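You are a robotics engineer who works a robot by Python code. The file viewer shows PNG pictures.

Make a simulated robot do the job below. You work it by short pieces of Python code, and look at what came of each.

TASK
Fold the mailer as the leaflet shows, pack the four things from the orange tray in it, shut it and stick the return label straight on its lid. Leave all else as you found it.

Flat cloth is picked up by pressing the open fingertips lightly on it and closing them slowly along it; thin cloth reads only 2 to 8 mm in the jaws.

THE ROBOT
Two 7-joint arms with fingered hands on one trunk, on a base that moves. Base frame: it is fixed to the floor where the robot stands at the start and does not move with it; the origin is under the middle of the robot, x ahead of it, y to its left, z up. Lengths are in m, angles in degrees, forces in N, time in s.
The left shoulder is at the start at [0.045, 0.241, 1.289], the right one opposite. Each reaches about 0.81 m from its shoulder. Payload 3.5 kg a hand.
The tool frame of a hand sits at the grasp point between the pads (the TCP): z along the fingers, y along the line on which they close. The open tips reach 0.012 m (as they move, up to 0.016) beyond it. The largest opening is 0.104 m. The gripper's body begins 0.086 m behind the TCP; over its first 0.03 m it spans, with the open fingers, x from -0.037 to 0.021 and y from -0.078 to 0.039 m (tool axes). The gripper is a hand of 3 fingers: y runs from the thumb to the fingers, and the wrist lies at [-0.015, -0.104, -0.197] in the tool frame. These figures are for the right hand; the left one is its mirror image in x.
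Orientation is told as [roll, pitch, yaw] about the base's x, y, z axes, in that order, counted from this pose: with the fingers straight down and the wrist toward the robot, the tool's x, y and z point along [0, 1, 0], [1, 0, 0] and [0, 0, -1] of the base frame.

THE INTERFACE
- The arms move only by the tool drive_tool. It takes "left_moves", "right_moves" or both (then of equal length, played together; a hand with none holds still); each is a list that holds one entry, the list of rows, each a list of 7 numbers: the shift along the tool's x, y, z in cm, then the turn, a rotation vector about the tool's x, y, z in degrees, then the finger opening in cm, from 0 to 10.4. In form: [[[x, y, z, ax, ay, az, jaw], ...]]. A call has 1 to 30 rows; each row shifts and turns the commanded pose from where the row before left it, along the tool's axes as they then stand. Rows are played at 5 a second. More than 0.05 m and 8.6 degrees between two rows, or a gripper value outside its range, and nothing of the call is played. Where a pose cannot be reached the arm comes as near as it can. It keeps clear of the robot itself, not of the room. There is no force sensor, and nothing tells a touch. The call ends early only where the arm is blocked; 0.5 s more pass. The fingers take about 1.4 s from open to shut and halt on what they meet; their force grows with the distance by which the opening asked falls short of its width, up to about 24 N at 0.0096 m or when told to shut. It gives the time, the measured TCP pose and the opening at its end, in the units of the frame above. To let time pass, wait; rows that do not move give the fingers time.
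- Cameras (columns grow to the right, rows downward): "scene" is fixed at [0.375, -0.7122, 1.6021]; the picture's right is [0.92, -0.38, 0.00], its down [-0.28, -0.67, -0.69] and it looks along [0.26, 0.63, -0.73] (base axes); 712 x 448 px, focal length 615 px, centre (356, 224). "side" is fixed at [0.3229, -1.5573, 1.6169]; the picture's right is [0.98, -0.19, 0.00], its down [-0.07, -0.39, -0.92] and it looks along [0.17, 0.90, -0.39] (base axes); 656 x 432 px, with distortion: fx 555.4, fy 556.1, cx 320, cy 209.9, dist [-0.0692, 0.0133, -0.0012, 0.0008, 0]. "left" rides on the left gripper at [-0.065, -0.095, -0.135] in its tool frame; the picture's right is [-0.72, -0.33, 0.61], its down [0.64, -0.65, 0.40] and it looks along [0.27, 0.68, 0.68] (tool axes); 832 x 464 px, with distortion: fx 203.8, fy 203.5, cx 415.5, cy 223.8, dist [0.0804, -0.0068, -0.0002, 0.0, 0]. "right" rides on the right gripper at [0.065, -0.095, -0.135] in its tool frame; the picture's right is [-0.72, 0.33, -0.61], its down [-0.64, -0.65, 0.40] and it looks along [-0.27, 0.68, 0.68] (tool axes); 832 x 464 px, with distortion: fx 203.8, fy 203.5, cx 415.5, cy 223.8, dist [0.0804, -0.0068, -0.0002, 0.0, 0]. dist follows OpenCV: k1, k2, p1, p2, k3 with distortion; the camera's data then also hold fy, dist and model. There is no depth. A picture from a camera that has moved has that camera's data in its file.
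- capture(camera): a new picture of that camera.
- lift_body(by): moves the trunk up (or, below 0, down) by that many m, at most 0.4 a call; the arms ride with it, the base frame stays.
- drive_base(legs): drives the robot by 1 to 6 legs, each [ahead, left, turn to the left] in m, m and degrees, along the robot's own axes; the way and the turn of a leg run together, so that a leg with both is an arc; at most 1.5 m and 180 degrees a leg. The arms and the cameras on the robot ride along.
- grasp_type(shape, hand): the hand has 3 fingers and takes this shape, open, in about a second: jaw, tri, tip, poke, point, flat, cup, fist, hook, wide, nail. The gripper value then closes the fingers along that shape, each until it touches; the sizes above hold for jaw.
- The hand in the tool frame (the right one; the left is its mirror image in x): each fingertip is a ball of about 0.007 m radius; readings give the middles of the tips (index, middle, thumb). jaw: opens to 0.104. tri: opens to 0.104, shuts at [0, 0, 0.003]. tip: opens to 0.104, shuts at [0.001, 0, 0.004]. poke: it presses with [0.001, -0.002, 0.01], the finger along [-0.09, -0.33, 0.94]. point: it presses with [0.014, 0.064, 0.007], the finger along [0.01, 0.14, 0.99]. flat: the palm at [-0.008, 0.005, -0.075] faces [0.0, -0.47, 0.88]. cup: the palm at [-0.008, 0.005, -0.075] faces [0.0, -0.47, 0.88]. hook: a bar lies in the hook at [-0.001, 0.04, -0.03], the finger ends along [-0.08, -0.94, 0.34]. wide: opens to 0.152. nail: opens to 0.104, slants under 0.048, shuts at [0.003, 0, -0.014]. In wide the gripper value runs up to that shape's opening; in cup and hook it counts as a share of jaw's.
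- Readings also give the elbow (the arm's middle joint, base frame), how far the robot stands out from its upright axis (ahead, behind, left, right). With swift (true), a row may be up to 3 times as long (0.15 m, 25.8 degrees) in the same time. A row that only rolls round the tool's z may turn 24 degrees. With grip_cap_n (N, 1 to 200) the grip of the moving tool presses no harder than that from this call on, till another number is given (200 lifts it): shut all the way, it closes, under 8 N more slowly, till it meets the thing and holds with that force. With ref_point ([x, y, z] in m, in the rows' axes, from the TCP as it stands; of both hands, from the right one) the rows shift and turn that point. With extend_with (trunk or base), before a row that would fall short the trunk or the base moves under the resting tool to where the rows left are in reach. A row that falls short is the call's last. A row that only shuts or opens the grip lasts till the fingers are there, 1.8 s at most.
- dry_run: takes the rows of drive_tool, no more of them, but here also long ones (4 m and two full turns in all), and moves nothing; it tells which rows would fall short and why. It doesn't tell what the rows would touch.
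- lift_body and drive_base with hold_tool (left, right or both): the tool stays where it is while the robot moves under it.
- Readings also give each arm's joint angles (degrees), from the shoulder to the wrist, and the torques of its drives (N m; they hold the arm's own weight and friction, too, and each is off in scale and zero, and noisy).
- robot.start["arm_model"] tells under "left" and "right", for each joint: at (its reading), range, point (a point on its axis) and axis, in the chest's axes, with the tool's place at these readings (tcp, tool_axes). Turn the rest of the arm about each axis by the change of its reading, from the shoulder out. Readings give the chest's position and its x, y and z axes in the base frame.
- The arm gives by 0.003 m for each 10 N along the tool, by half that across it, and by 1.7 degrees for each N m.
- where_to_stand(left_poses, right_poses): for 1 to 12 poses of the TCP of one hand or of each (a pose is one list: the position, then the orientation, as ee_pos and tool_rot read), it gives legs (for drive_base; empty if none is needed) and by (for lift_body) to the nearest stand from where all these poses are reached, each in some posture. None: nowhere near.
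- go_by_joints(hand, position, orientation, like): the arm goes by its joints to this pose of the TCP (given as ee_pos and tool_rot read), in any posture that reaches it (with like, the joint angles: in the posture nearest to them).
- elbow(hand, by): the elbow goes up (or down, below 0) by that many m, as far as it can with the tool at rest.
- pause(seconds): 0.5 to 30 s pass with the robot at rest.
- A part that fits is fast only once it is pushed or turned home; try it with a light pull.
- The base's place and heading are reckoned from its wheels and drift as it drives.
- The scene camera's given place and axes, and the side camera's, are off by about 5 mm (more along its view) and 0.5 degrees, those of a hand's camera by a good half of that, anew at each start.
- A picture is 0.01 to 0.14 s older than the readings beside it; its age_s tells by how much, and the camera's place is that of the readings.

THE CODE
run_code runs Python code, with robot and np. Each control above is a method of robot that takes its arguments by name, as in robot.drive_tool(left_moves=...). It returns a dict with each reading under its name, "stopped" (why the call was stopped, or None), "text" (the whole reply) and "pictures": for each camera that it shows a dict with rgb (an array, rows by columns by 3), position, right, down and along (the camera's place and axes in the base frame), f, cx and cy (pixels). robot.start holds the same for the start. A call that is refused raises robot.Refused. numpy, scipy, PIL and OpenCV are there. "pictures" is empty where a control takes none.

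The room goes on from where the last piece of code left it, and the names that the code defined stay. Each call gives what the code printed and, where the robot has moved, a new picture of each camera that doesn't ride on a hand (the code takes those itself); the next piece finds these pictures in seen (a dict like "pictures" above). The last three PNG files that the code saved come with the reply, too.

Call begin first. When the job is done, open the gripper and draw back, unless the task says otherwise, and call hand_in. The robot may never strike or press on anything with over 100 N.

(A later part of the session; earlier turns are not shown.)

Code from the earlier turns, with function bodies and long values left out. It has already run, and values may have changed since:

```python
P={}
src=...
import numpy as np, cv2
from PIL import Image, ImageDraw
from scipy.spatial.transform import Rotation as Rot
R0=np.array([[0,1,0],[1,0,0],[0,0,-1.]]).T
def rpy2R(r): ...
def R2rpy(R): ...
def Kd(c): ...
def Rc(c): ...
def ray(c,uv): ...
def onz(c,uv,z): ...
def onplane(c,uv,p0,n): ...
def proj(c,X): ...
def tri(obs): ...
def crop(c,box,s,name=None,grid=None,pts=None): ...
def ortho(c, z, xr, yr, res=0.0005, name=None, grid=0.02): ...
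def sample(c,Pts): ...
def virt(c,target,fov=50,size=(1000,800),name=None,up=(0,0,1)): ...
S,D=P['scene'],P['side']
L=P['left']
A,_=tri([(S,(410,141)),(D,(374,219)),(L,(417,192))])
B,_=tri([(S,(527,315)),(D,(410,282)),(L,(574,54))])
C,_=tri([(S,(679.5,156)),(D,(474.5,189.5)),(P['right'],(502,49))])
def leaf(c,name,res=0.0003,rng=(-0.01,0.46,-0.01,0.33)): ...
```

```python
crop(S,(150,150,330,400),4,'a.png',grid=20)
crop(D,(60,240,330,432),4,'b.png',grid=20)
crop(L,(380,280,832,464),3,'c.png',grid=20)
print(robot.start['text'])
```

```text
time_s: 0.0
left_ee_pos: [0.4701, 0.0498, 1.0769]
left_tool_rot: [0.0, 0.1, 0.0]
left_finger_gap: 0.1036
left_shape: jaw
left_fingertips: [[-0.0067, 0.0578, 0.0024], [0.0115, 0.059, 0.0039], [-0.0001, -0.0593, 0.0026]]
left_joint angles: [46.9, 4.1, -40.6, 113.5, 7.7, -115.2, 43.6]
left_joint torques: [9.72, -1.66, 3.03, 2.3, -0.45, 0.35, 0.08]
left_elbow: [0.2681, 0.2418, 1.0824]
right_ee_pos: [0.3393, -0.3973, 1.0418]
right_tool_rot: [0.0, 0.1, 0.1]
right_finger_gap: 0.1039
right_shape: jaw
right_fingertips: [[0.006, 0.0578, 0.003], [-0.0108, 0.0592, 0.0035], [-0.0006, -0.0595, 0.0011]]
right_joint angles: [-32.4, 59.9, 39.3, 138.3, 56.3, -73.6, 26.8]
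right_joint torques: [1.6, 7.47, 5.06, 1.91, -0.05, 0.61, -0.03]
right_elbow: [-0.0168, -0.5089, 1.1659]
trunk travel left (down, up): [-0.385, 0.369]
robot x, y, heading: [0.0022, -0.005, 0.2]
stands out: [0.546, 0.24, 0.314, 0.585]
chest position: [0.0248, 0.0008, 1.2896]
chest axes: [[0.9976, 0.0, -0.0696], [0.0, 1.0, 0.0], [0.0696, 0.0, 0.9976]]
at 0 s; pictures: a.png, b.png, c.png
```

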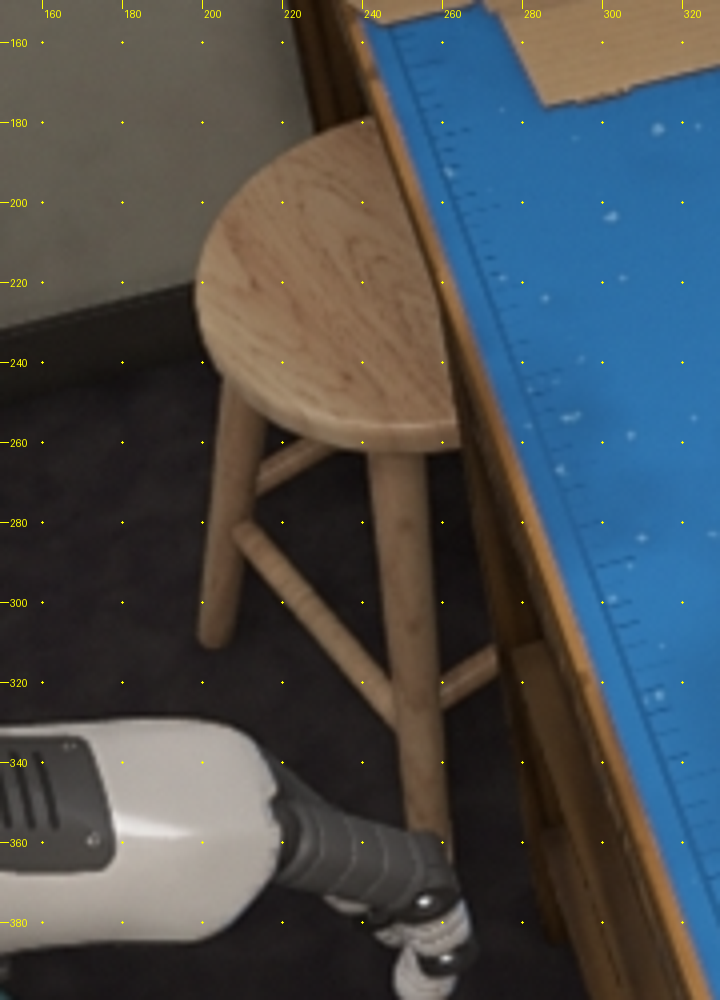

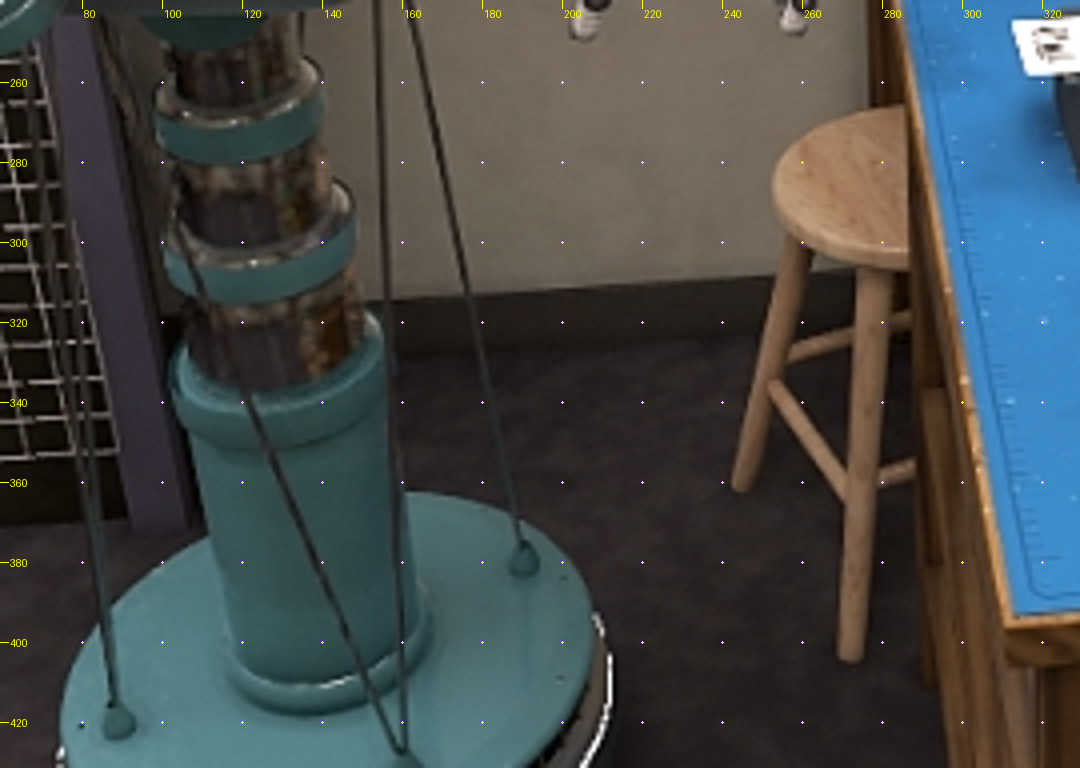

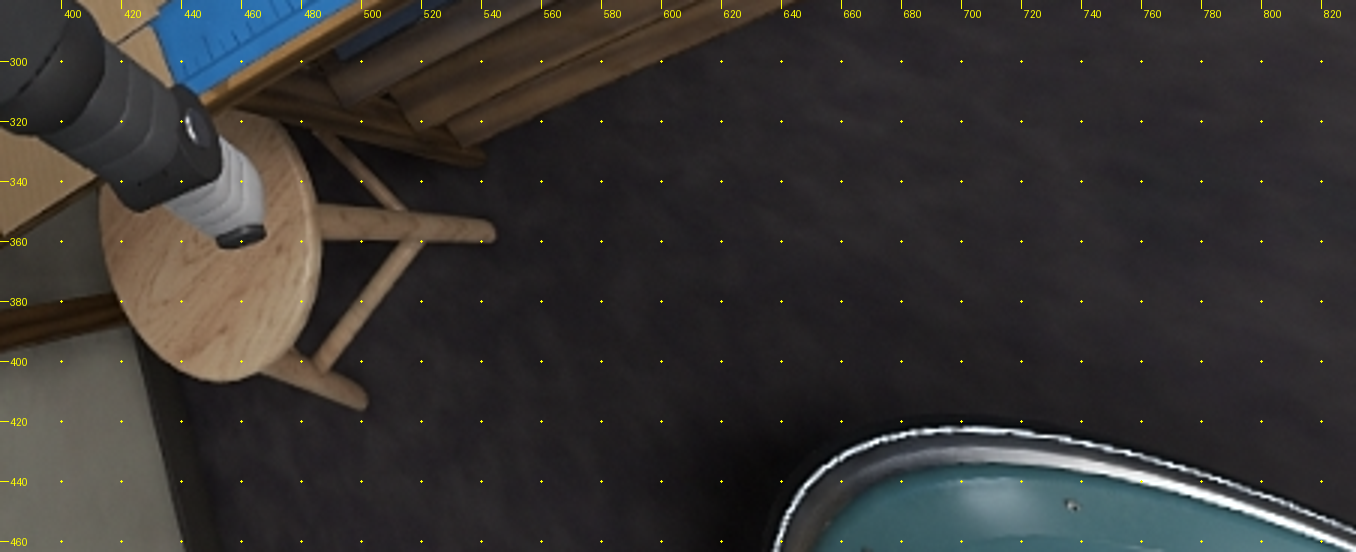

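```python
print(onz(D,(244.5,361),0),onz(D,(272,403.5),0),onz(L,(501,415),0),onz(L,(544,358),0),onz(S,(203,310),0))
print('wall',onz(D,(200,326),0),onz(D,(160,328),0))
print(onz(D,(253,285),0.55),onz(S,(199,222),0.55))
src2='''
CMD={};JAW={};ST={}
def upd(r):
    ST.clear();ST.update({k:v for k,v in r.items() if k!='pictures'})
    return r
def meas(h): return np.array(ST[h+'_ee_pos'],float),rpy2R(ST[h+'_tool_rot'])
def sync(h=None):
    for k in ([h] if h else ['left','right']):
        CMD[k]=meas(k)
def tips(h):
    p,R=meas(h);return p+np.array(ST[h+'_fingertips'])@R.T
def show(h=None):
    for k in ([h] if h else ['left','right']):
        p,R=meas(k)
        print(k,'pos',p,'rpy',ST[k+'_tool_rot'],'gap',ST[k+'_finger_gap'],'err mm',np.round((p-CMD[k][0])*1000,1),'deg',np.round(Rot.from_matrix(R@CMD[k][1].T).as_rotvec(degrees=True),1),'q',ST[k+'_joint angles'],'elb',ST[k+'_elbow'])
def toR(o):
    o=np.array(o,float);return o if o.shape==(3,3) else rpy2R(o)
def nsteps(a,b,v,w):
    d=np.linalg.norm(b[0]-a[0]);an=np.degrees(Rot.from_matrix(a[1].T@b[1]).magnitude())
    return max(1,int(np.ceil(d/v-1e-6)),int(np.ceil(an/w-1e-6)))
def interp(a,b,n):
    rv=Rot.from_matrix(a[1].T@b[1]).as_rotvec()
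    return [(a[0]+(b[0]-a[0])*i/n,a[1]@Rot.from_rotvec(rv*i/n).as_matrix(),a[2]+(b[2]-a[2])*i/n) for i in range(1,n+1)]
def rows_of(a,poses):
    rows=[];p,R=a[0],a[1]
    for q,Q,j in poses:
        rows.append([float(x) for x in list(R.T@(q-p)*100)+list(Rot.from_matrix(R.T@Q).as_rotvec(degrees=True))+[j*100]]);p,R=q,Q
    return rows
def fill(h,wps):
    cur=(CMD[h][0],CMD[h][1],JAW[h]);out=[]
    for w in wps:
        w=list(w)+[None]*(3-len(w))
        cur=(cur[0] if w[0] is None else np.array(w[0],float),cur[1] if w[1] is None else toR(w[1]),cur[2] if w[2] is None else w[2]);out.append(cur)
    return out
def plan(left=None,right=None,v=0.03,w=7):
    W={h:fill(h,x) for h,x in (('left',left),('right',right)) if x}
    n=max(len(x) for x in W.values())
    for h in W: W[h]+= [W[h][-1]]*(n-len(W[h]))
    cur={h:(CMD[h][0],CMD[h][1],JAW[h]) for h in W};out={h:[] for h in W}
    for i in range(n):
        k=max(nsteps(cur[h],W[h][i],v,w) for h in W)
        for h in W: out[h]+=interp(cur[h],W[h][i],k);cur[h]=W[h][i]
    return out
def go(left=None,right=None,v=0.03,w=7,quiet=False,**kw):
    out=plan(left,right,v,w);n=len(list(out.values())[0])
    for s in range(0,n,30):
        args={h+'_moves':[rows_of(CMD[h],out[h][s:s+30])] for h in out}
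        r=upd(robot.drive_tool(**args,**kw))
        for h in out:
            e=out[h][s:s+30][-1];CMD[h]=(e[0],e[1]);JAW[h]=e[2]
        if r['stopped']:
            print('STOPPED',r['stopped']);print(r['text'][:400])
            for h in out: show(h);sync(h)
            raise RuntimeError('stopped')
    if not quiet:
        for h in out: show(h)
    return r
def dry(left=None,right=None,v=0.1,w=20):
    out=plan(left,right,v,w)
    args={h+'_moves':[rows_of(CMD[h],out[h])] for h in out}
    r=robot.dry_run(**args);print(r['text']);return r
def cap(c):
    r=robot.capture(camera=c);upd(r) if 'left_ee_pos' in r else None
    p=r['pictures'][c];p['name']=c
    if c in ('left','right'): p['tool']=meas(c)
    return p
def shape(h,s):
    r=upd(robot.grasp_type(shape=s,hand=h));JAW[h]=0.152 if s=='wide' else 0.104;return r
'''
open('h2.py','w').write(src2);exec(src2)
upd(robot.start);sync();JAW.update(left=0.104,right=0.104)
r=robot.capture(camera='scene');print(r['text'],r.keys())
r=robot.where_to_stand(left_poses=[[0.65,0.45,0.88,0,0,0],[0.8,0.45,0.88,0,0,0],[0.55,0.55,0.88,0,0,0]],right_poses=[[0.65,0.25,0.88,0,0,0],[0.8,0.25,0.88,0,0,0]]);print(r['text'])
```

```text
[0.3664 0.5055 0.    ] [0.4591 0.2104 0.    ] [0.3577 0.5064 0.    ] [0.4511 0.2079 0.    ] [0.3654 0.5258 0.    ]
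wall [0.1652 0.8198 0.    ] [-0.0318  0.8371  0.    ]
[0.4121 0.2421 0.55  ] [0.417 0.354 0.55 ]
taken dict_keys(['stopped', 'text', 'taken', 'pictures'])
legs: [[0.15, 0.15, 0.0], [0.0, 0.0, 15.0]]
by: -0.3
at 0 s; pictures: scene, side
```

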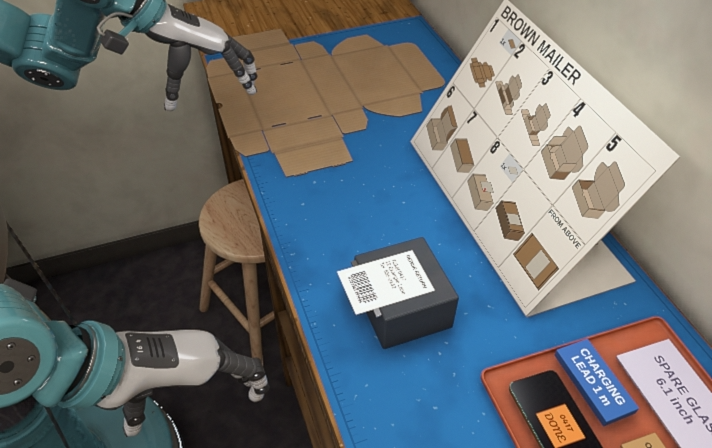

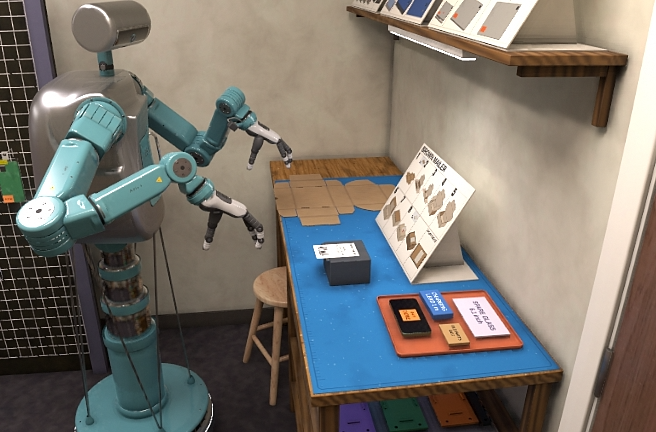

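```python
src3='''
def cap(c):
    r=robot.capture(camera=c)
    p=r['pictures'][c];p['name']=c
    if c in ('left','right'): p['tool']=meas(c)
    return p
'''
open('h2.py','a').write(src3);exec(src3)
r=upd(robot.drive_base(legs=[[0.10,0.225,0]]));print(r['text']);sync()
```

```text
time_s: 2.1
left_ee_pos: [0.5696, 0.2686, 1.0757]
left_tool_rot: [-0.1, 0.1, 0.2]
left_finger_gap: 0.1036
left_shape: jaw
left_fingertips: [[-0.0067, 0.0578, 0.0024], [0.0115, 0.059, 0.0039], [-0.0001, -0.0593, 0.0026]]
left_joint angles: [46.9, 4.1, -40.6, 113.5, 7.7, -115.2, 43.6]
left_joint torques: [9.94, -1.66, 3.12, 2.19, -0.42, 0.38, 0.09]
left_elbow: [0.364, 0.4658, 1.0834]
right_ee_pos: [0.4391, -0.1779, 1.0427]
right_tool_rot: [0.0, 0.1, 0.2]
right_finger_gap: 0.1039
right_shape: jaw
right_fingertips: [[0.006, 0.0578, 0.003], [-0.0108, 0.0592, 0.0035], [-0.0006, -0.0595, 0.0011]]
right_joint angles: [-32.4, 59.9, 39.3, 138.3, 56.3, -73.6, 26.8]
right_joint torques: [1.82, 7.48, 4.88, 1.72, -0.06, 0.51, 0.03]
right_elbow: [0.0841, -0.2947, 1.1669]
trunk travel left (down, up): [-0.385, 0.369]
robot x, y, heading: [0.0957, 0.2176, 0.5]
stands out: [0.546, 0.24, 0.314, 0.584]
chest position: [0.1231, 0.2182, 1.2918]
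chest axes: [[0.9976, 0.0027, -0.0698], [-0.0027, 1.0, -0.0003], [0.0698, 0.0005, 0.9976]]
at 2 s; pictures: scene, side
```

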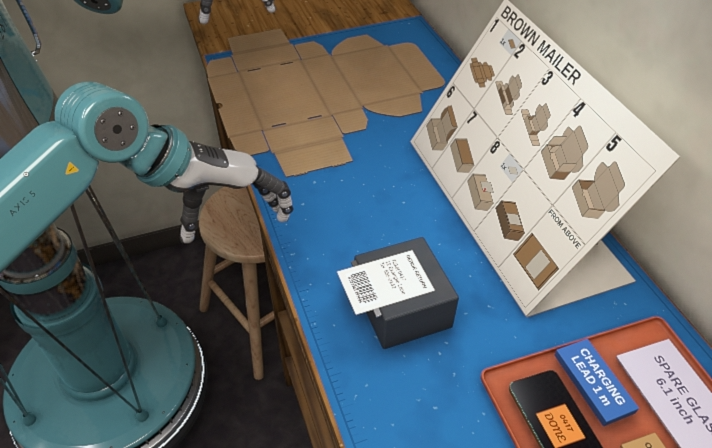

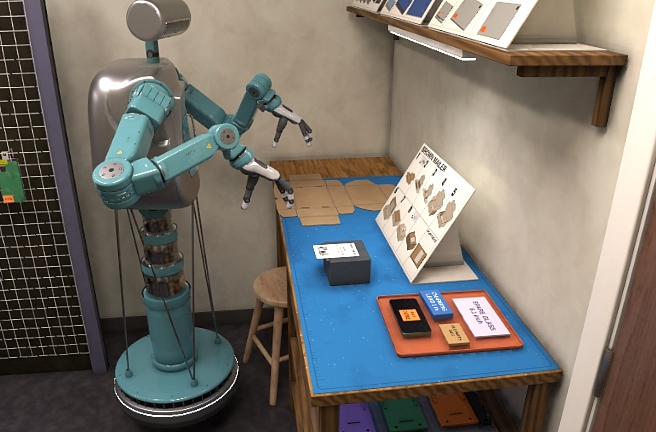

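```python
CAL=[]
S0=cap('scene');D0=cap('side')
go(left=[([0.60,0.46,1.0],[0,0,0],0.0)],right=[([0.50,-0.05,1.04],[0,0,0],0.0),([0.60,0.17,1.0],[0,0,0],0.0)])
l=cap('left');rr=cap('right');CAL+=[l,rr,]
SC=[(cap('scene'),cap('side'),tips('left'),tips('right'))]
Image.fromarray(l['rgb']).save('a.png');Image.fromarray(rr['rgb']).save('b.png')
print(ST['text'])
```

```text
left pos [0.5992 0.46   1.0008] rpy [-0.1, 0.1, 0.2] gap 0.0 err mm [-0.8  0.   0.8] deg [-0.1  0.1  0.2] q [32.4, 34.4, -25.7, 114.2, 26.0, -89.5, 34.0] elb [0.2885, 0.6175, 1.0749]
right pos [0.6001 0.1702 0.9988] rpy [-0.1, 0.1, 0.0] gap 0.0 err mm [ 0.1  0.2 -1.2] deg [-0.1  0.1  0. ] q [48.6, 13.5, -52.8, 103.9, 14.2, -97.6, 54.6] elb [0.3692, -0.0708, 1.0866]
time_s: 6.0
left_ee_pos: [0.5992, 0.46, 1.0008]
left_tool_rot: [-0.1, 0.1, 0.2]
left_finger_gap: 0.0
left_shape: jaw
left_fingertips: [[-0.0062, 0.0037, 0.0045], [0.0111, 0.0011, 0.0028], [0.0014, -0.0002, 0.0005]]
left_joint angles: [32.4, 34.4, -25.7, 114.2, 26.0, -89.5, 34.0]
left_joint torques: [8.05, 3.67, 4.1, 2.3, -0.42, 0.42, 0.06]
left_elbow: [0.2885, 0.6175, 1.0749]
right_ee_pos: [0.6001, 0.1702, 0.9988]
right_tool_rot: [-0.1, 0.1, 0.0]
right_finger_gap: 0.0
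right_shape: jaw
right_fingertips: [[0.0057, 0.0022, 0.0041], [-0.0111, -0.0006, 0.0035], [-0.0008, -0.002, 0.0009]]
right_joint angles: [48.6, 13.5, -52.8, 103.9, 14.2, -97.6, 54.6]
right_joint torques: [8.29, -1.09, 4.35, 4.04, -0.23, 0.47, 0.05]
right_elbow: [0.3692, -0.0708, 1.0866]
left joints allow a turn about the tool's z of: [200.0, -40.0]
right joints allow a turn about the tool's z of: [30.0, -150.0]
trunk travel left (down, up): [-0.385, 0.369]
robot x, y, heading: [0.0959, 0.218, 0.5]
stands out: [0.545, 0.24, 0.475, 0.354]
chest position: [0.123, 0.2181, 1.2917]
chest axes: [[0.9976, 0.0026, -0.0696], [-0.0026, 1.0, 0.0002], [0.0696, 0.0, 0.9976]]
at 6 s; pictures: scene, side, a.png, b.png
```

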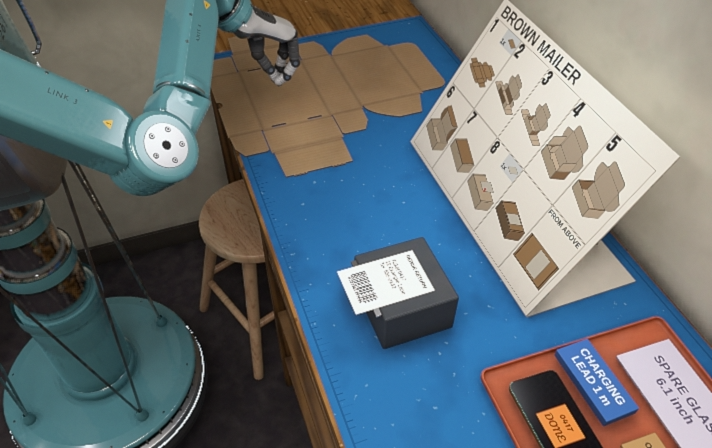

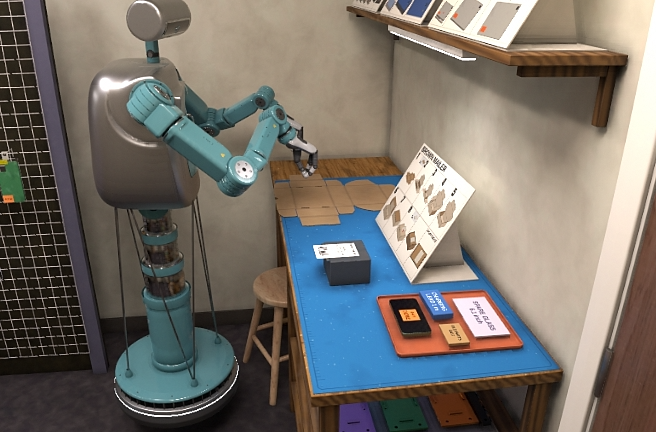

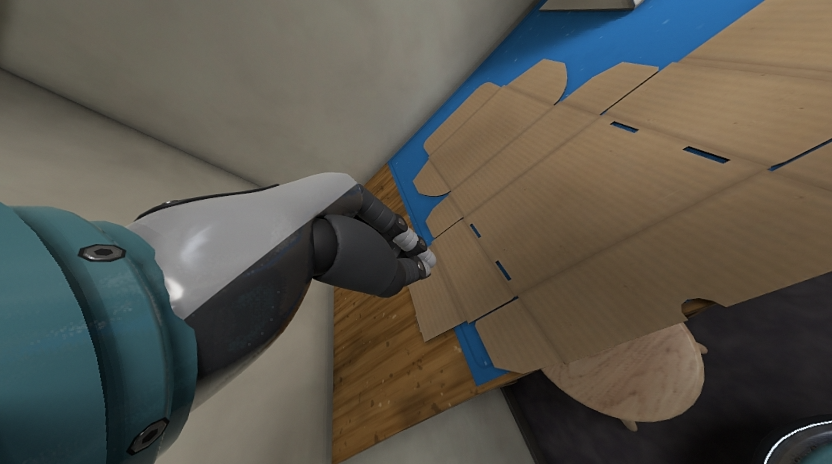

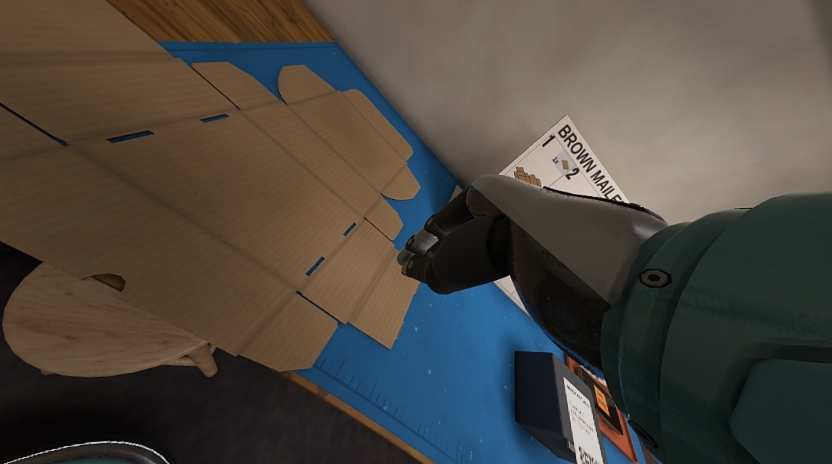

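```python
ortho(l,0.85,(0.48,1.03),(0.03,0.66),0.0005,'a.png',0.05)
ortho(rr,0.85,(0.48,1.03),(0.03,0.66),0.0005,'b.png',0.05)
for a,b in [((771,170),(299,292)),((516,298),(66,145)),((624,127),(350,229)),((706,155),(315,266)),((503,270),(131,136)),((475,230),(215,118.5))]:
    print(tri([(l,a),(rr,b)]))
```

```text
(array([0.5724, 0.216 , 0.854 ]), [array([-6.2, -2.8]), array([-2.7,  2.9])])
(array([0.5845, 0.4358, 0.8454]), [array([-1.7, -2.3]), array([-5.2,  1.8])])
(array([0.6782, 0.2178, 0.8581]), [array([-1.5, -1.3]), array([-1.1,  1.1])])
(array([0.605 , 0.2216, 0.8583]), [array([-3.5, -1.9]), array([-1.8,  1.9])])
(array([0.6184, 0.4268, 0.8506]), [array([-1.3, -1.6]), array([-3.1,  1.4])])
(array([0.6934, 0.4232, 0.85  ]), [array([-0.5, -0.6]), array([-0.9,  0.6])])
at 6 s; pictures: a.png, b.png
```

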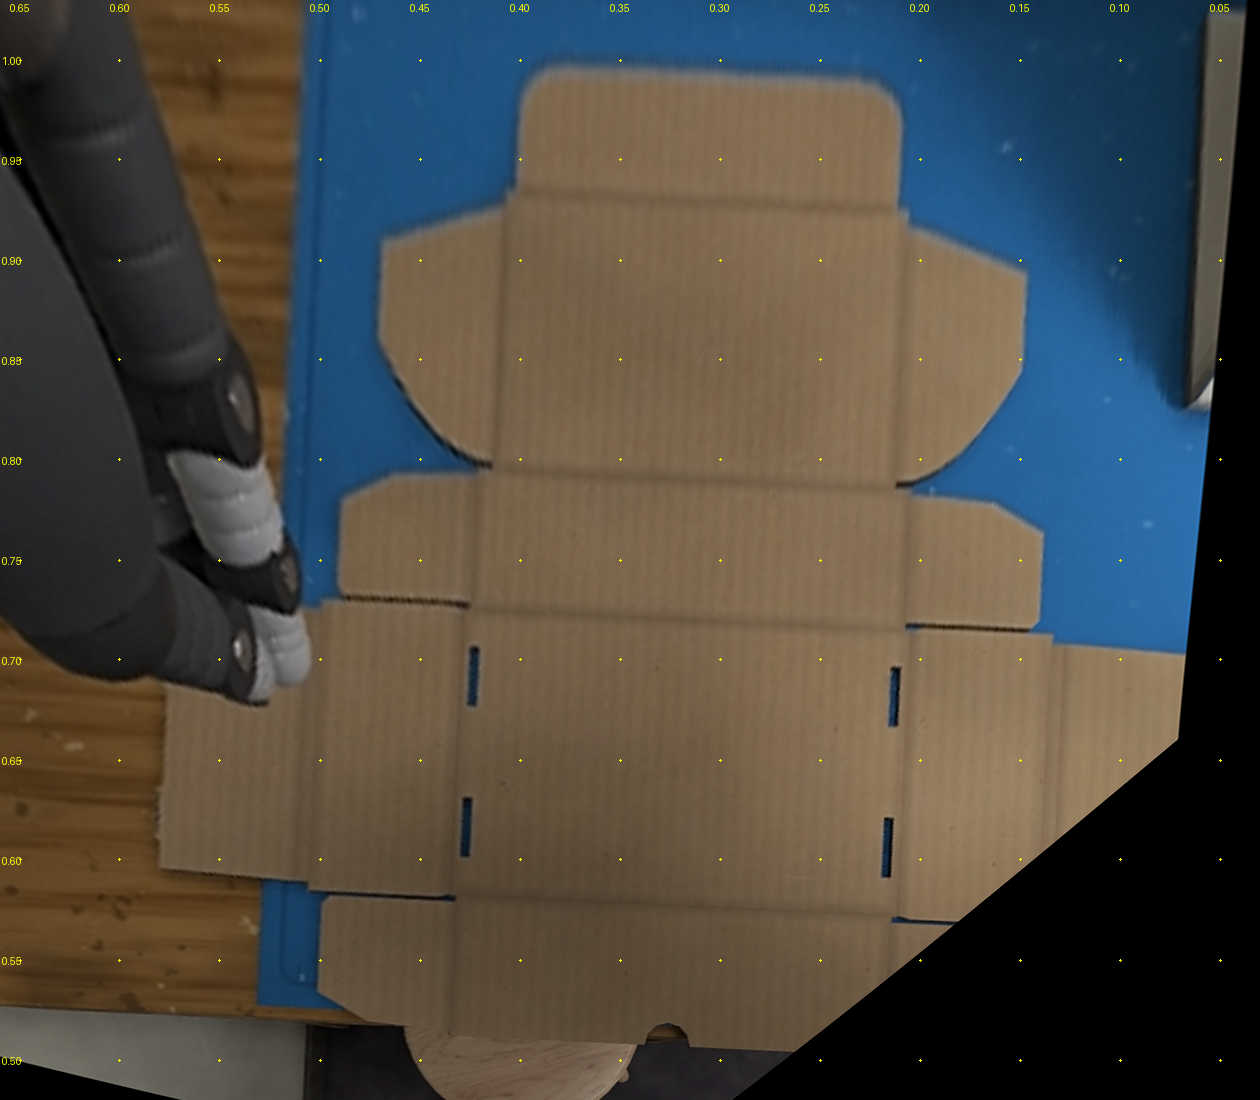

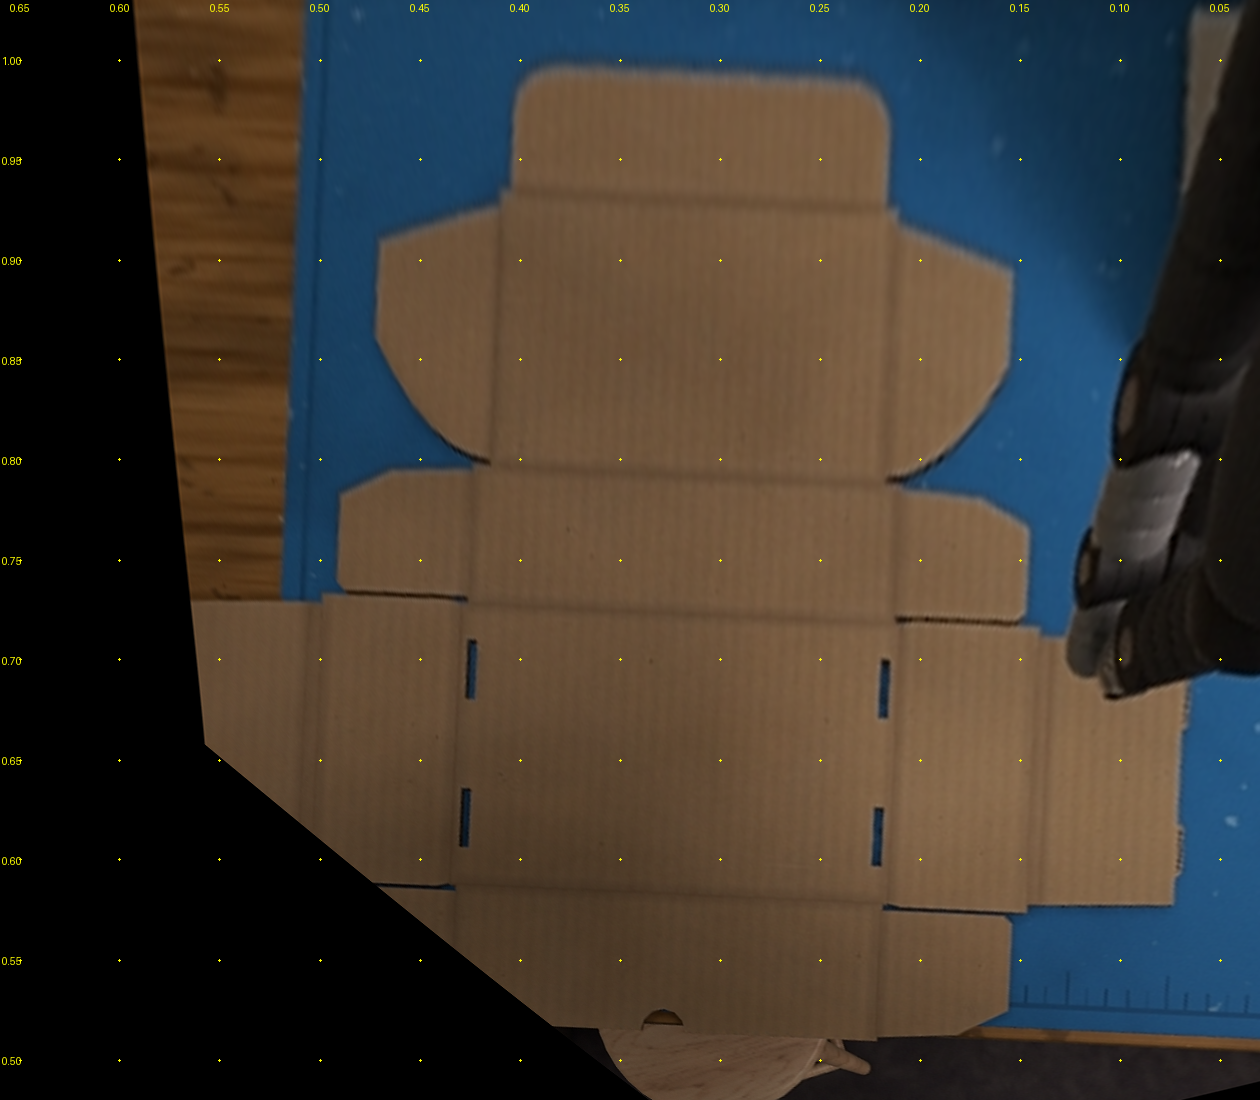

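```python
poses=[(([0.64,0.50,0.95],[0,0,-35],0),([0.64,0.14,0.95],[0,0,35],0)),
       (([0.64,0.46,1.02],[0,20,-70],0),([0.64,0.18,1.02],[0,20,70],0)),
       (([0.66,0.50,0.94],[0,-15,0],0),([0.66,0.14,0.94],[0,-15,0],0)),
       (([0.62,0.52,0.96],[-20,10,15],0),([0.62,0.12,0.96],[20,10,-15],0))]
for a,b in poses:
    dry(left=[a],right=[b])
```

```text
every row is in reach
left fingertips at the last pose, as now bent (base frame): [[0.639, 0.493, 0.947], [0.647, 0.508, 0.948], [0.64, 0.501, 0.95]]
right fingertips at the last pose, as now bent (base frame): [[0.639, 0.146, 0.946], [0.647, 0.129, 0.948], [0.64, 0.136, 0.949]]
every row is in reach
left fingertips at the last pose, as now bent (base frame): [[0.635, 0.456, 1.016], [0.65, 0.464, 1.018], [0.641, 0.461, 1.02]]
right fingertips at the last pose, as now bent (base frame): [[0.635, 0.182, 1.015], [0.651, 0.174, 1.018], [0.641, 0.176, 1.02]]
every row is in reach
left fingertips at the last pose, as now bent (base frame): [[0.664, 0.494, 0.938], [0.662, 0.511, 0.938], [0.66, 0.501, 0.94]]
right fingertips at the last pose, as now bent (base frame): [[0.664, 0.145, 0.937], [0.661, 0.127, 0.938], [0.658, 0.137, 0.938]]
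every row is in reach
left fingertips at the last pose, as now bent (base frame): [[0.625, 0.514, 0.959], [0.618, 0.529, 0.954], [0.619, 0.52, 0.96]]
right fingertips at the last pose, as now bent (base frame): [[0.625, 0.125, 0.958], [0.616, 0.109, 0.954], [0.618, 0.118, 0.959]]
at 6 s; pictures: scene, side
```

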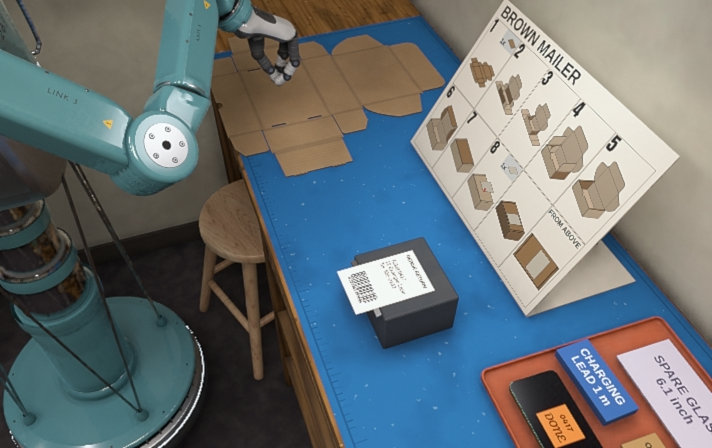

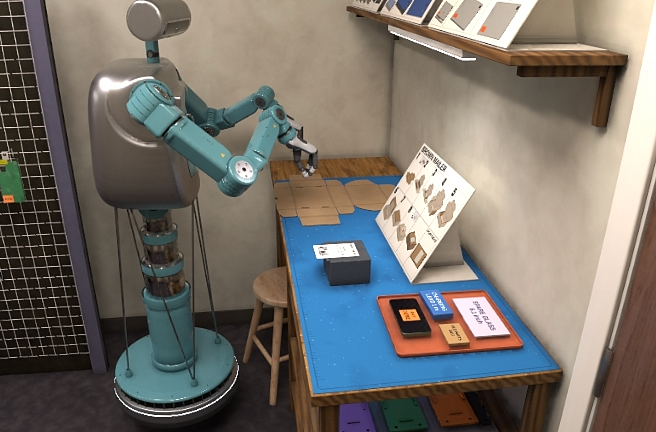

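```python
def goL(a,b,n=3):
    A=fill('left',[a])[0];B=fill('right',[b])[0]
    la=interp((CMD['left'][0],CMD['left'][1],JAW['left']),A,n);lb=interp((CMD['right'][0],CMD['right'][1],JAW['right']),B,n)
    for x,y in zip(la,lb):
        go(left=[x],right=[y],quiet=True)
        if ST['stands out'][2]+0.218>0.78: print('near wall',ST['stands out']);raise RuntimeError
    show();print(ST['stands out'])
poses[1]=(([0.64,0.44,1.02],[0,15,-55],0),([0.64,0.18,1.02],[0,20,70],0))
for a,b in poses:
    goL(a,b)
    CAL+=[cap('left'),cap('right')]
    SC.append((cap('scene'),cap('side'),tips('left'),tips('right')))
ims=[np.array(ortho(c,0.853,(0.48,1.03),(0.03,0.66),0.0016,None,None)) for c in CAL]
Image.fromarray(np.vstack([np.hstack(ims[0::2]),np.hstack(ims[1::2])])).save('a.png')
```

```text
left pos [0.641  0.4988 0.9515] rpy [0.0, 0.0, -35.3] gap 0.0 err mm [ 1.  -1.2  1.5] deg [ 0.   0.  -0.3] q [37.2, 39.6, -26.4, 88.2, 58.2, -67.9, -16.9] elb [0.2952, 0.6413, 1.1033]
right pos [0.6395 0.1393 0.9505] rpy [-0.1, 0.1, 34.8] gap 0.0 err mm [-0.5 -0.7  0.5] deg [-0.1  0.  -0.2] q [49.7, 23.7, -51.7, 90.2, 40.6, -67.1, 13.8] elb [0.3609, -0.1215, 1.1037]
[0.588, 0.24, 0.497, 0.417]
left pos [0.6394 0.4395 1.0203] rpy [0.3, 15.1, -55.0] gap 0.0 err mm [-0.6 -0.5  0.3] deg [ 0.2 -0.2 -0.1] q [58.8, 29.7, -38.1, 79.8, 61.2, -91.8, -25.0] elb [0.3774, 0.5937, 1.1516]
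right pos [0.6396 0.1791 1.0193] rpy [-0.3, 20.1, 70.0] gap 0.0 err mm [-0.4 -0.9 -0.7] deg [-0.2 -0.2  0.1] q [72.4, 6.6, -57.8, 61.8, 63.2, -87.9, -24.4] elb [0.4316, -0.0306, 1.1904]
[0.6, 0.24, 0.451, 0.328]
left pos [0.6597 0.4989 0.9414] rpy [0.2, -15.1, -0.2] gap 0.0 err mm [-0.3 -1.1  1.4] deg [ 0.2 -0.1 -0.1] q [22.5, 32.7, -21.3, 101.4, 15.0, -58.1, 28.2] elb [0.25, 0.6134, 1.052]
right pos [0.6617 0.1403 0.9392] rpy [0.1, -15.2, 0.1] gap 0.0 err mm [ 1.7  0.3 -0.8] deg [ 0.1 -0.2  0.1] q [41.3, 18.4, -55.1, 95.2, -2.1, -71.7, 57.9] elb [0.335, -0.0948, 1.0665]
[0.596, 0.24, 0.469, 0.385]
left pos [0.62   0.5193 0.9596] rpy [-19.9, 10.1, 14.8] gap 0.0 err mm [ 0.  -0.7 -0.4] deg [ 0.1  0.1 -0.2] q [26.9, 34.1, -10.2, 97.6, 39.9, -80.6, 36.8] elb [0.268, 0.6246, 1.0685]
right pos [0.6208 0.1195 0.9605] rpy [20.1, 10.0, -15.3] gap 0.0 err mm [ 0.8 -0.5  0.5] deg [ 0.1 -0.  -0.3] q [37.9, 20.0, -37.4, 100.5, 23.6, -84.9, 64.2] elb [0.3218, -0.1081, 1.0628]
[0.569, 0.24, 0.476, 0.399]
at 19 s; pictures: scene, side, a.png
```

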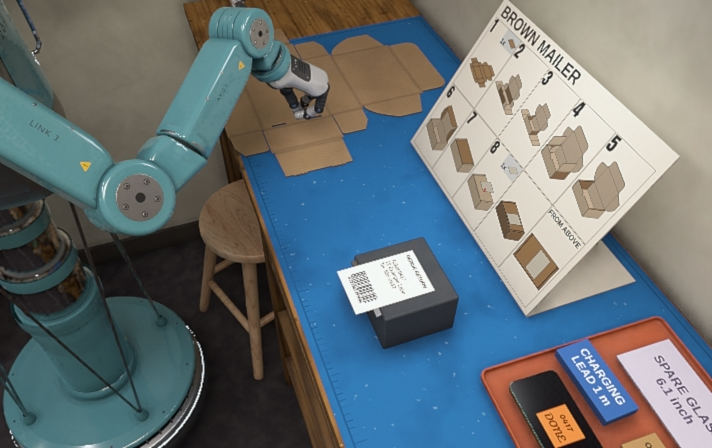

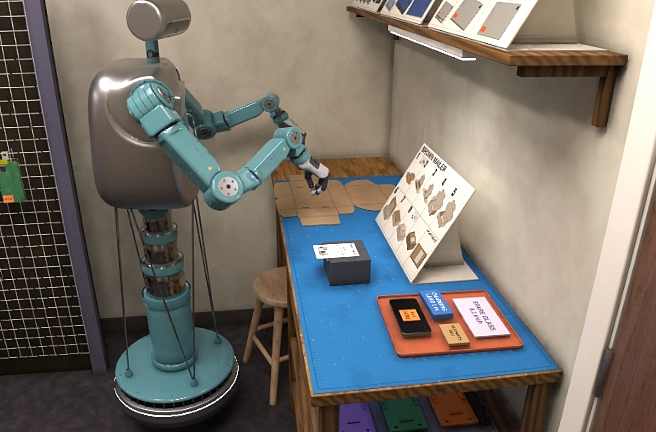

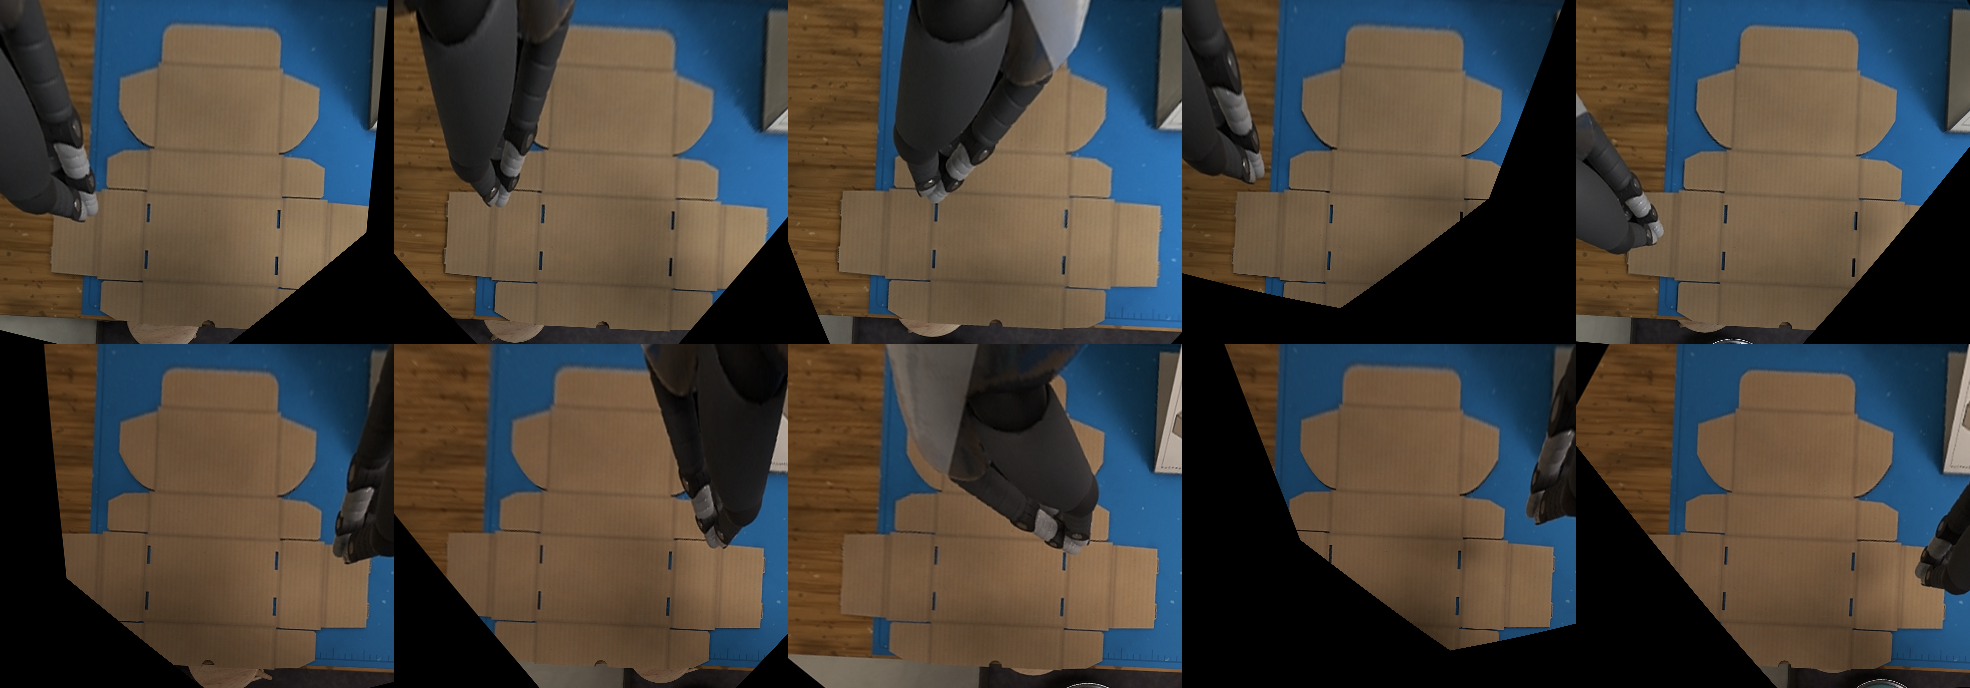

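```python
from scipy.optimize import least_squares
feats=[(0.691,0.423),(0.617,0.427),(0.683,0.216),(0.608,0.22),(0.785,0.478),(0.772,0.155),(0.908,0.467),(0.893,0.152),(0.99,0.39),(0.983,0.222),(0.795,0.425),(0.788,0.20),(0.73,0.49),(0.718,0.147),(0.585,0.497),(0.572,0.155),(0.925,0.405),(0.92,0.21),(0.597,0.578),(0.575,0.075),(0.705,0.07),(0.727,0.57),(0.53,0.525)]
def patch(c,xy,z,half,res=0.0005):
    g=np.arange(-half,half+1)*res
    Y,X=np.meshgrid(xy[1]-g,xy[0]-g)
    im=sample(c,np.stack([X,Y,np.full_like(X,z)],-1).reshape(-1,3)).reshape(len(g),len(g),3).astype(np.float32)
    return im
def feat(im): return cv2.GaussianBlur(im[...,0],(0,0),1.5)
def match(ref,c,xy,z,h=40,s=24,off=(0,0)):
    a=patch(ref,xy,z,h);b=patch(c,np.array(xy)+off,z,h+s)
    if (a.sum(-1)==0).mean()>0.01 or (b[s:-s,s:-s].sum(-1)==0).mean()>0.01: return None
    m=cv2.matchTemplate(feat(b),feat(a),cv2.TM_CCOEFF_NORMED)
    i,j=np.unravel_index(m.argmax(),m.shape)
    if not(0<i<2*s and 0<j<2*s): return None
    di=(m[i-1,j]-m[i+1,j])/2/(m[i-1,j]-2*m[i,j]+m[i+1,j]);dj=(m[i,j-1]-m[i,j+1])/2/(m[i,j-1]-2*m[i,j]+m[i,j+1])
    return np.array([xy[0]+off[0]-(i+di-s)*0.0005,xy[1]+off[1]-(j+dj-s)*0.0005,z]),m[i,j]
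cams=CAL+[S0,D0]
OBS=[]
for k,xy in enumerate(feats):
    best=[]
    for ri in [0,1,4,5,8,9]:
        o=[]
        for ci,c in enumerate(cams):
            off=(0,0) if ci<10 else ((0,0.022) if ci==10 else (0,0.0))
            m=match(CAL[ri],c,xy,0.853,s=24 if ci<10 else 50,off=off)
            if m and m[1]>(0.9 if ci<10 else 0.8): o.append((k,ci,proj(c,m[0])))
        if len(o)>len(best): best=o
    if len(best)>=3: OBS+=best
    print(k,[o[1] for o in best])
def corr(c,d):
    c=dict(c);M=Rc(c)
    c['position']=c['position']+d[:3]@M
    M2=Rot.from_rotvec(d[3:]).as_matrix()@M
    c['right'],c['down'],c['along']=M2
    return c
names=['left','right','scene','side']
def resid(x):
    out=[]
    cs=[corr(c,x[names.index(c['name'])*6:][:6]) for c in cams]
    z=x[24];F=x[25:].reshape(-1,2)
    for k,ci,uv in OBS: out+=list(proj(cs[ci],np.r_[F[k],z-(0.002 if k==22 else 0)])-uv)
    for i in range(4):
        s=(0.003,0.005) if i<2 else (0.008,0.009)
        out+=list(x[i*6:i*6+3]/s[0]*0.5)+list(x[i*6+3:i*6+6]/s[1]*0.5)
    out+=list((F-np.array(feats)).ravel())
    return np.array(out)
x0=np.r_[np.zeros(24),0.853,np.array(feats).ravel()]
sol=least_squares(resid,x0,loss='soft_l1',f_scale=0.7)
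x=sol.x;print(x[:24].reshape(4,6),x[24]);e=resid(x)[:2*len(OBS)].reshape(-1,2)
for ci in range(12): print(ci,np.round(np.mean([e[i] for i,o in enumerate(OBS) if o[1]==ci],0),2),np.round(np.std([e[i] for i,o in enumerate(OBS) if o[1]==ci],0),2))
```

```text
0 [0, 1, 2, 3, 4, 5, 6, 8, 9, 10, 11]
1 [0, 1, 2, 3, 4, 5, 6, 8, 10]
2 [0, 1, 2, 3, 4, 5, 7, 8, 9, 10]
3 [0, 1, 2, 3, 4, 5, 7, 8, 9, 10]
4 [0, 1, 3, 5, 6, 8, 9, 10, 11]
5 [0, 1, 2, 4, 5, 7, 8, 9, 10, 11]
6 [0, 1, 3, 6, 7, 8, 9, 10, 11]
7 [0, 1, 2, 4, 5, 6, 7, 8, 9]
8 [0, 1, 2, 3, 6, 7, 8, 9, 10, 11]
9 [0, 1, 2, 5, 6, 7, 8, 9]
10 [0, 1, 2, 3, 5, 6, 7, 8, 9, 10, 11]
11 [0, 1, 2, 4, 6, 7, 8, 9, 10, 11]
12 [0, 1, 3, 4, 5, 6, 8, 9, 10, 11]
13 [0, 1, 2, 4, 5, 7, 8, 9, 10, 11]
14 [0, 2, 4, 5, 6, 8, 10, 11]
15 [1, 3, 4, 5, 9, 10, 11]
16 [0, 1, 3, 6, 7, 8, 9, 10, 11]
17 [0, 1, 2, 4, 6, 7, 8, 9, 10]
18 [0, 2, 4, 8]
19 [1, 3, 4, 5, 9, 10, 11]
20 [2, 3, 4, 5, 7, 10, 11]
21 [2, 3, 4, 5, 10, 11]
22 [0, 10]
[[ 0.0007 -0.0009  0.0048  0.0008  0.0006  0.0073]
 [ 0.0009 -0.0012 -0.0032  0.0025  0.0045  0.0058]
 [ 0.0068  0.0038 -0.0037  0.0086 -0.0012  0.0031]
 [ 0.0079  0.0004 -0.0076 -0.0001  0.0042  0.0039]] 0.8559037028411124
0 [0.73 0.36] [0.35 0.13]
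1 [0.6 0.5] [0.1  0.11]
2 [-1.17  0.04] [0.51 0.99]
3 [-0.07  0.03] [0.08 0.17]
4 [ 0.21 -0.17] [0.18 0.33]
5 [ 0.02 -0.52] [0.33 0.47]
6 [-0.13  0.37] [0.21 0.13]
7 [-0.42  0.18] [0.31 0.16]
8 [ 0.04 -0.42] [0.25 0.3 ]
9 [-0.12 -0.26] [0.31 0.2 ]
10 [0. 0.] [0.14 0.17]
11 [0.1  0.01] [0.63 0.15]
at 19 s; pictures: none, as the robot has not moved
```

```python
COR={n:x[i*6:i*6+6].copy() for i,n in enumerate(names)}
def cap(c):
    r=robot.capture(camera=c)
    p=r['pictures'][c];p['name']=c
    raw=dict(p)
    p=corr(p,COR[c]);p['raw']=raw
    if c in ('left','right'): p['tool']=meas(c)
    return p
CC=[corr(c,COR[c['name']]) for c in cams]
F=x[25:].reshape(-1,2)
# slot centres
def slotc(c,xy):
    im=patch(c,xy,0.856,50);w=np.clip(np.median(im[...,0])*0.6-im[...,0],0,None);w[:,:34]=0;w[:,-34:]=0;w[:10]=0;w[-10:]=0
    g=np.arange(-50,51)*0.0005
    return np.array([xy[0]-(w.sum(1)@g)/w.sum(),xy[1]-(w.sum(0)@g)/w.sum()])
sl=np.array([np.mean([slotc(CC[i],F[k]) for i in [0,1,3,4,5,8]],0) for k in range(4)]);print(sl)
cen=sl.mean(0);d=(sl[0]+sl[1]-sl[2]-sl[3]);th=np.arctan2(-d[0],d[1]);print(cen,np.degrees(th),np.linalg.norm(d)/2)
def orthoB(c,cen,th,z,xr,yr,res=0.0005,name=None,grid=0.02):
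    Rz=Rot.from_euler('z',th).as_matrix();c=dict(c)
    c['position']=Rz.T@(c['position']-np.r_[cen[:2],0])
    for k in('right','down','along'):c[k]=Rz.T@c[k]
    return ortho(c,z,xr,yr,res,name,grid)
ims=[np.array(orthoB(CC[i],cen,th,0.856,(-0.16,0.36),(-0.28,0.28),0.0004,None,None)).astype(float) for i in range(10)]
st=np.array(ims);st[st.sum(-1)==0]=np.nan
med=np.nan_to_num(np.nanmedian(st,0)).astype(np.uint8)
im=Image.fromarray(med);d=ImageDraw.Draw(im)
for gx in np.arange(-0.16,0.36,0.02):
    d.text((0,(0.36-gx)/0.0004-5),'%.2f'%gx,fill=(255,255,0))
    for gy in np.arange(-0.28,0.28,0.02):
        u,v=(0.28-gy)/0.0004,(0.36-gx)/0.0004;d.ellipse([u-1,v-1,u+1,v+1],fill=(255,255,0))
for gy in np.arange(-0.28,0.28,0.02): d.text(((0.28-gy)/0.0004-10,0),'%.2f'%gy,fill=(255,255,0))
im.save('a.png')
```

```text
[[0.6894 0.4225]
 [0.6158 0.4256]
 [0.6809 0.2185]
 [0.6075 0.2216]]
[0.6484 0.3221] -2.344172722548045 0.20424902907480139
at 19 s; pictures: a.png
```

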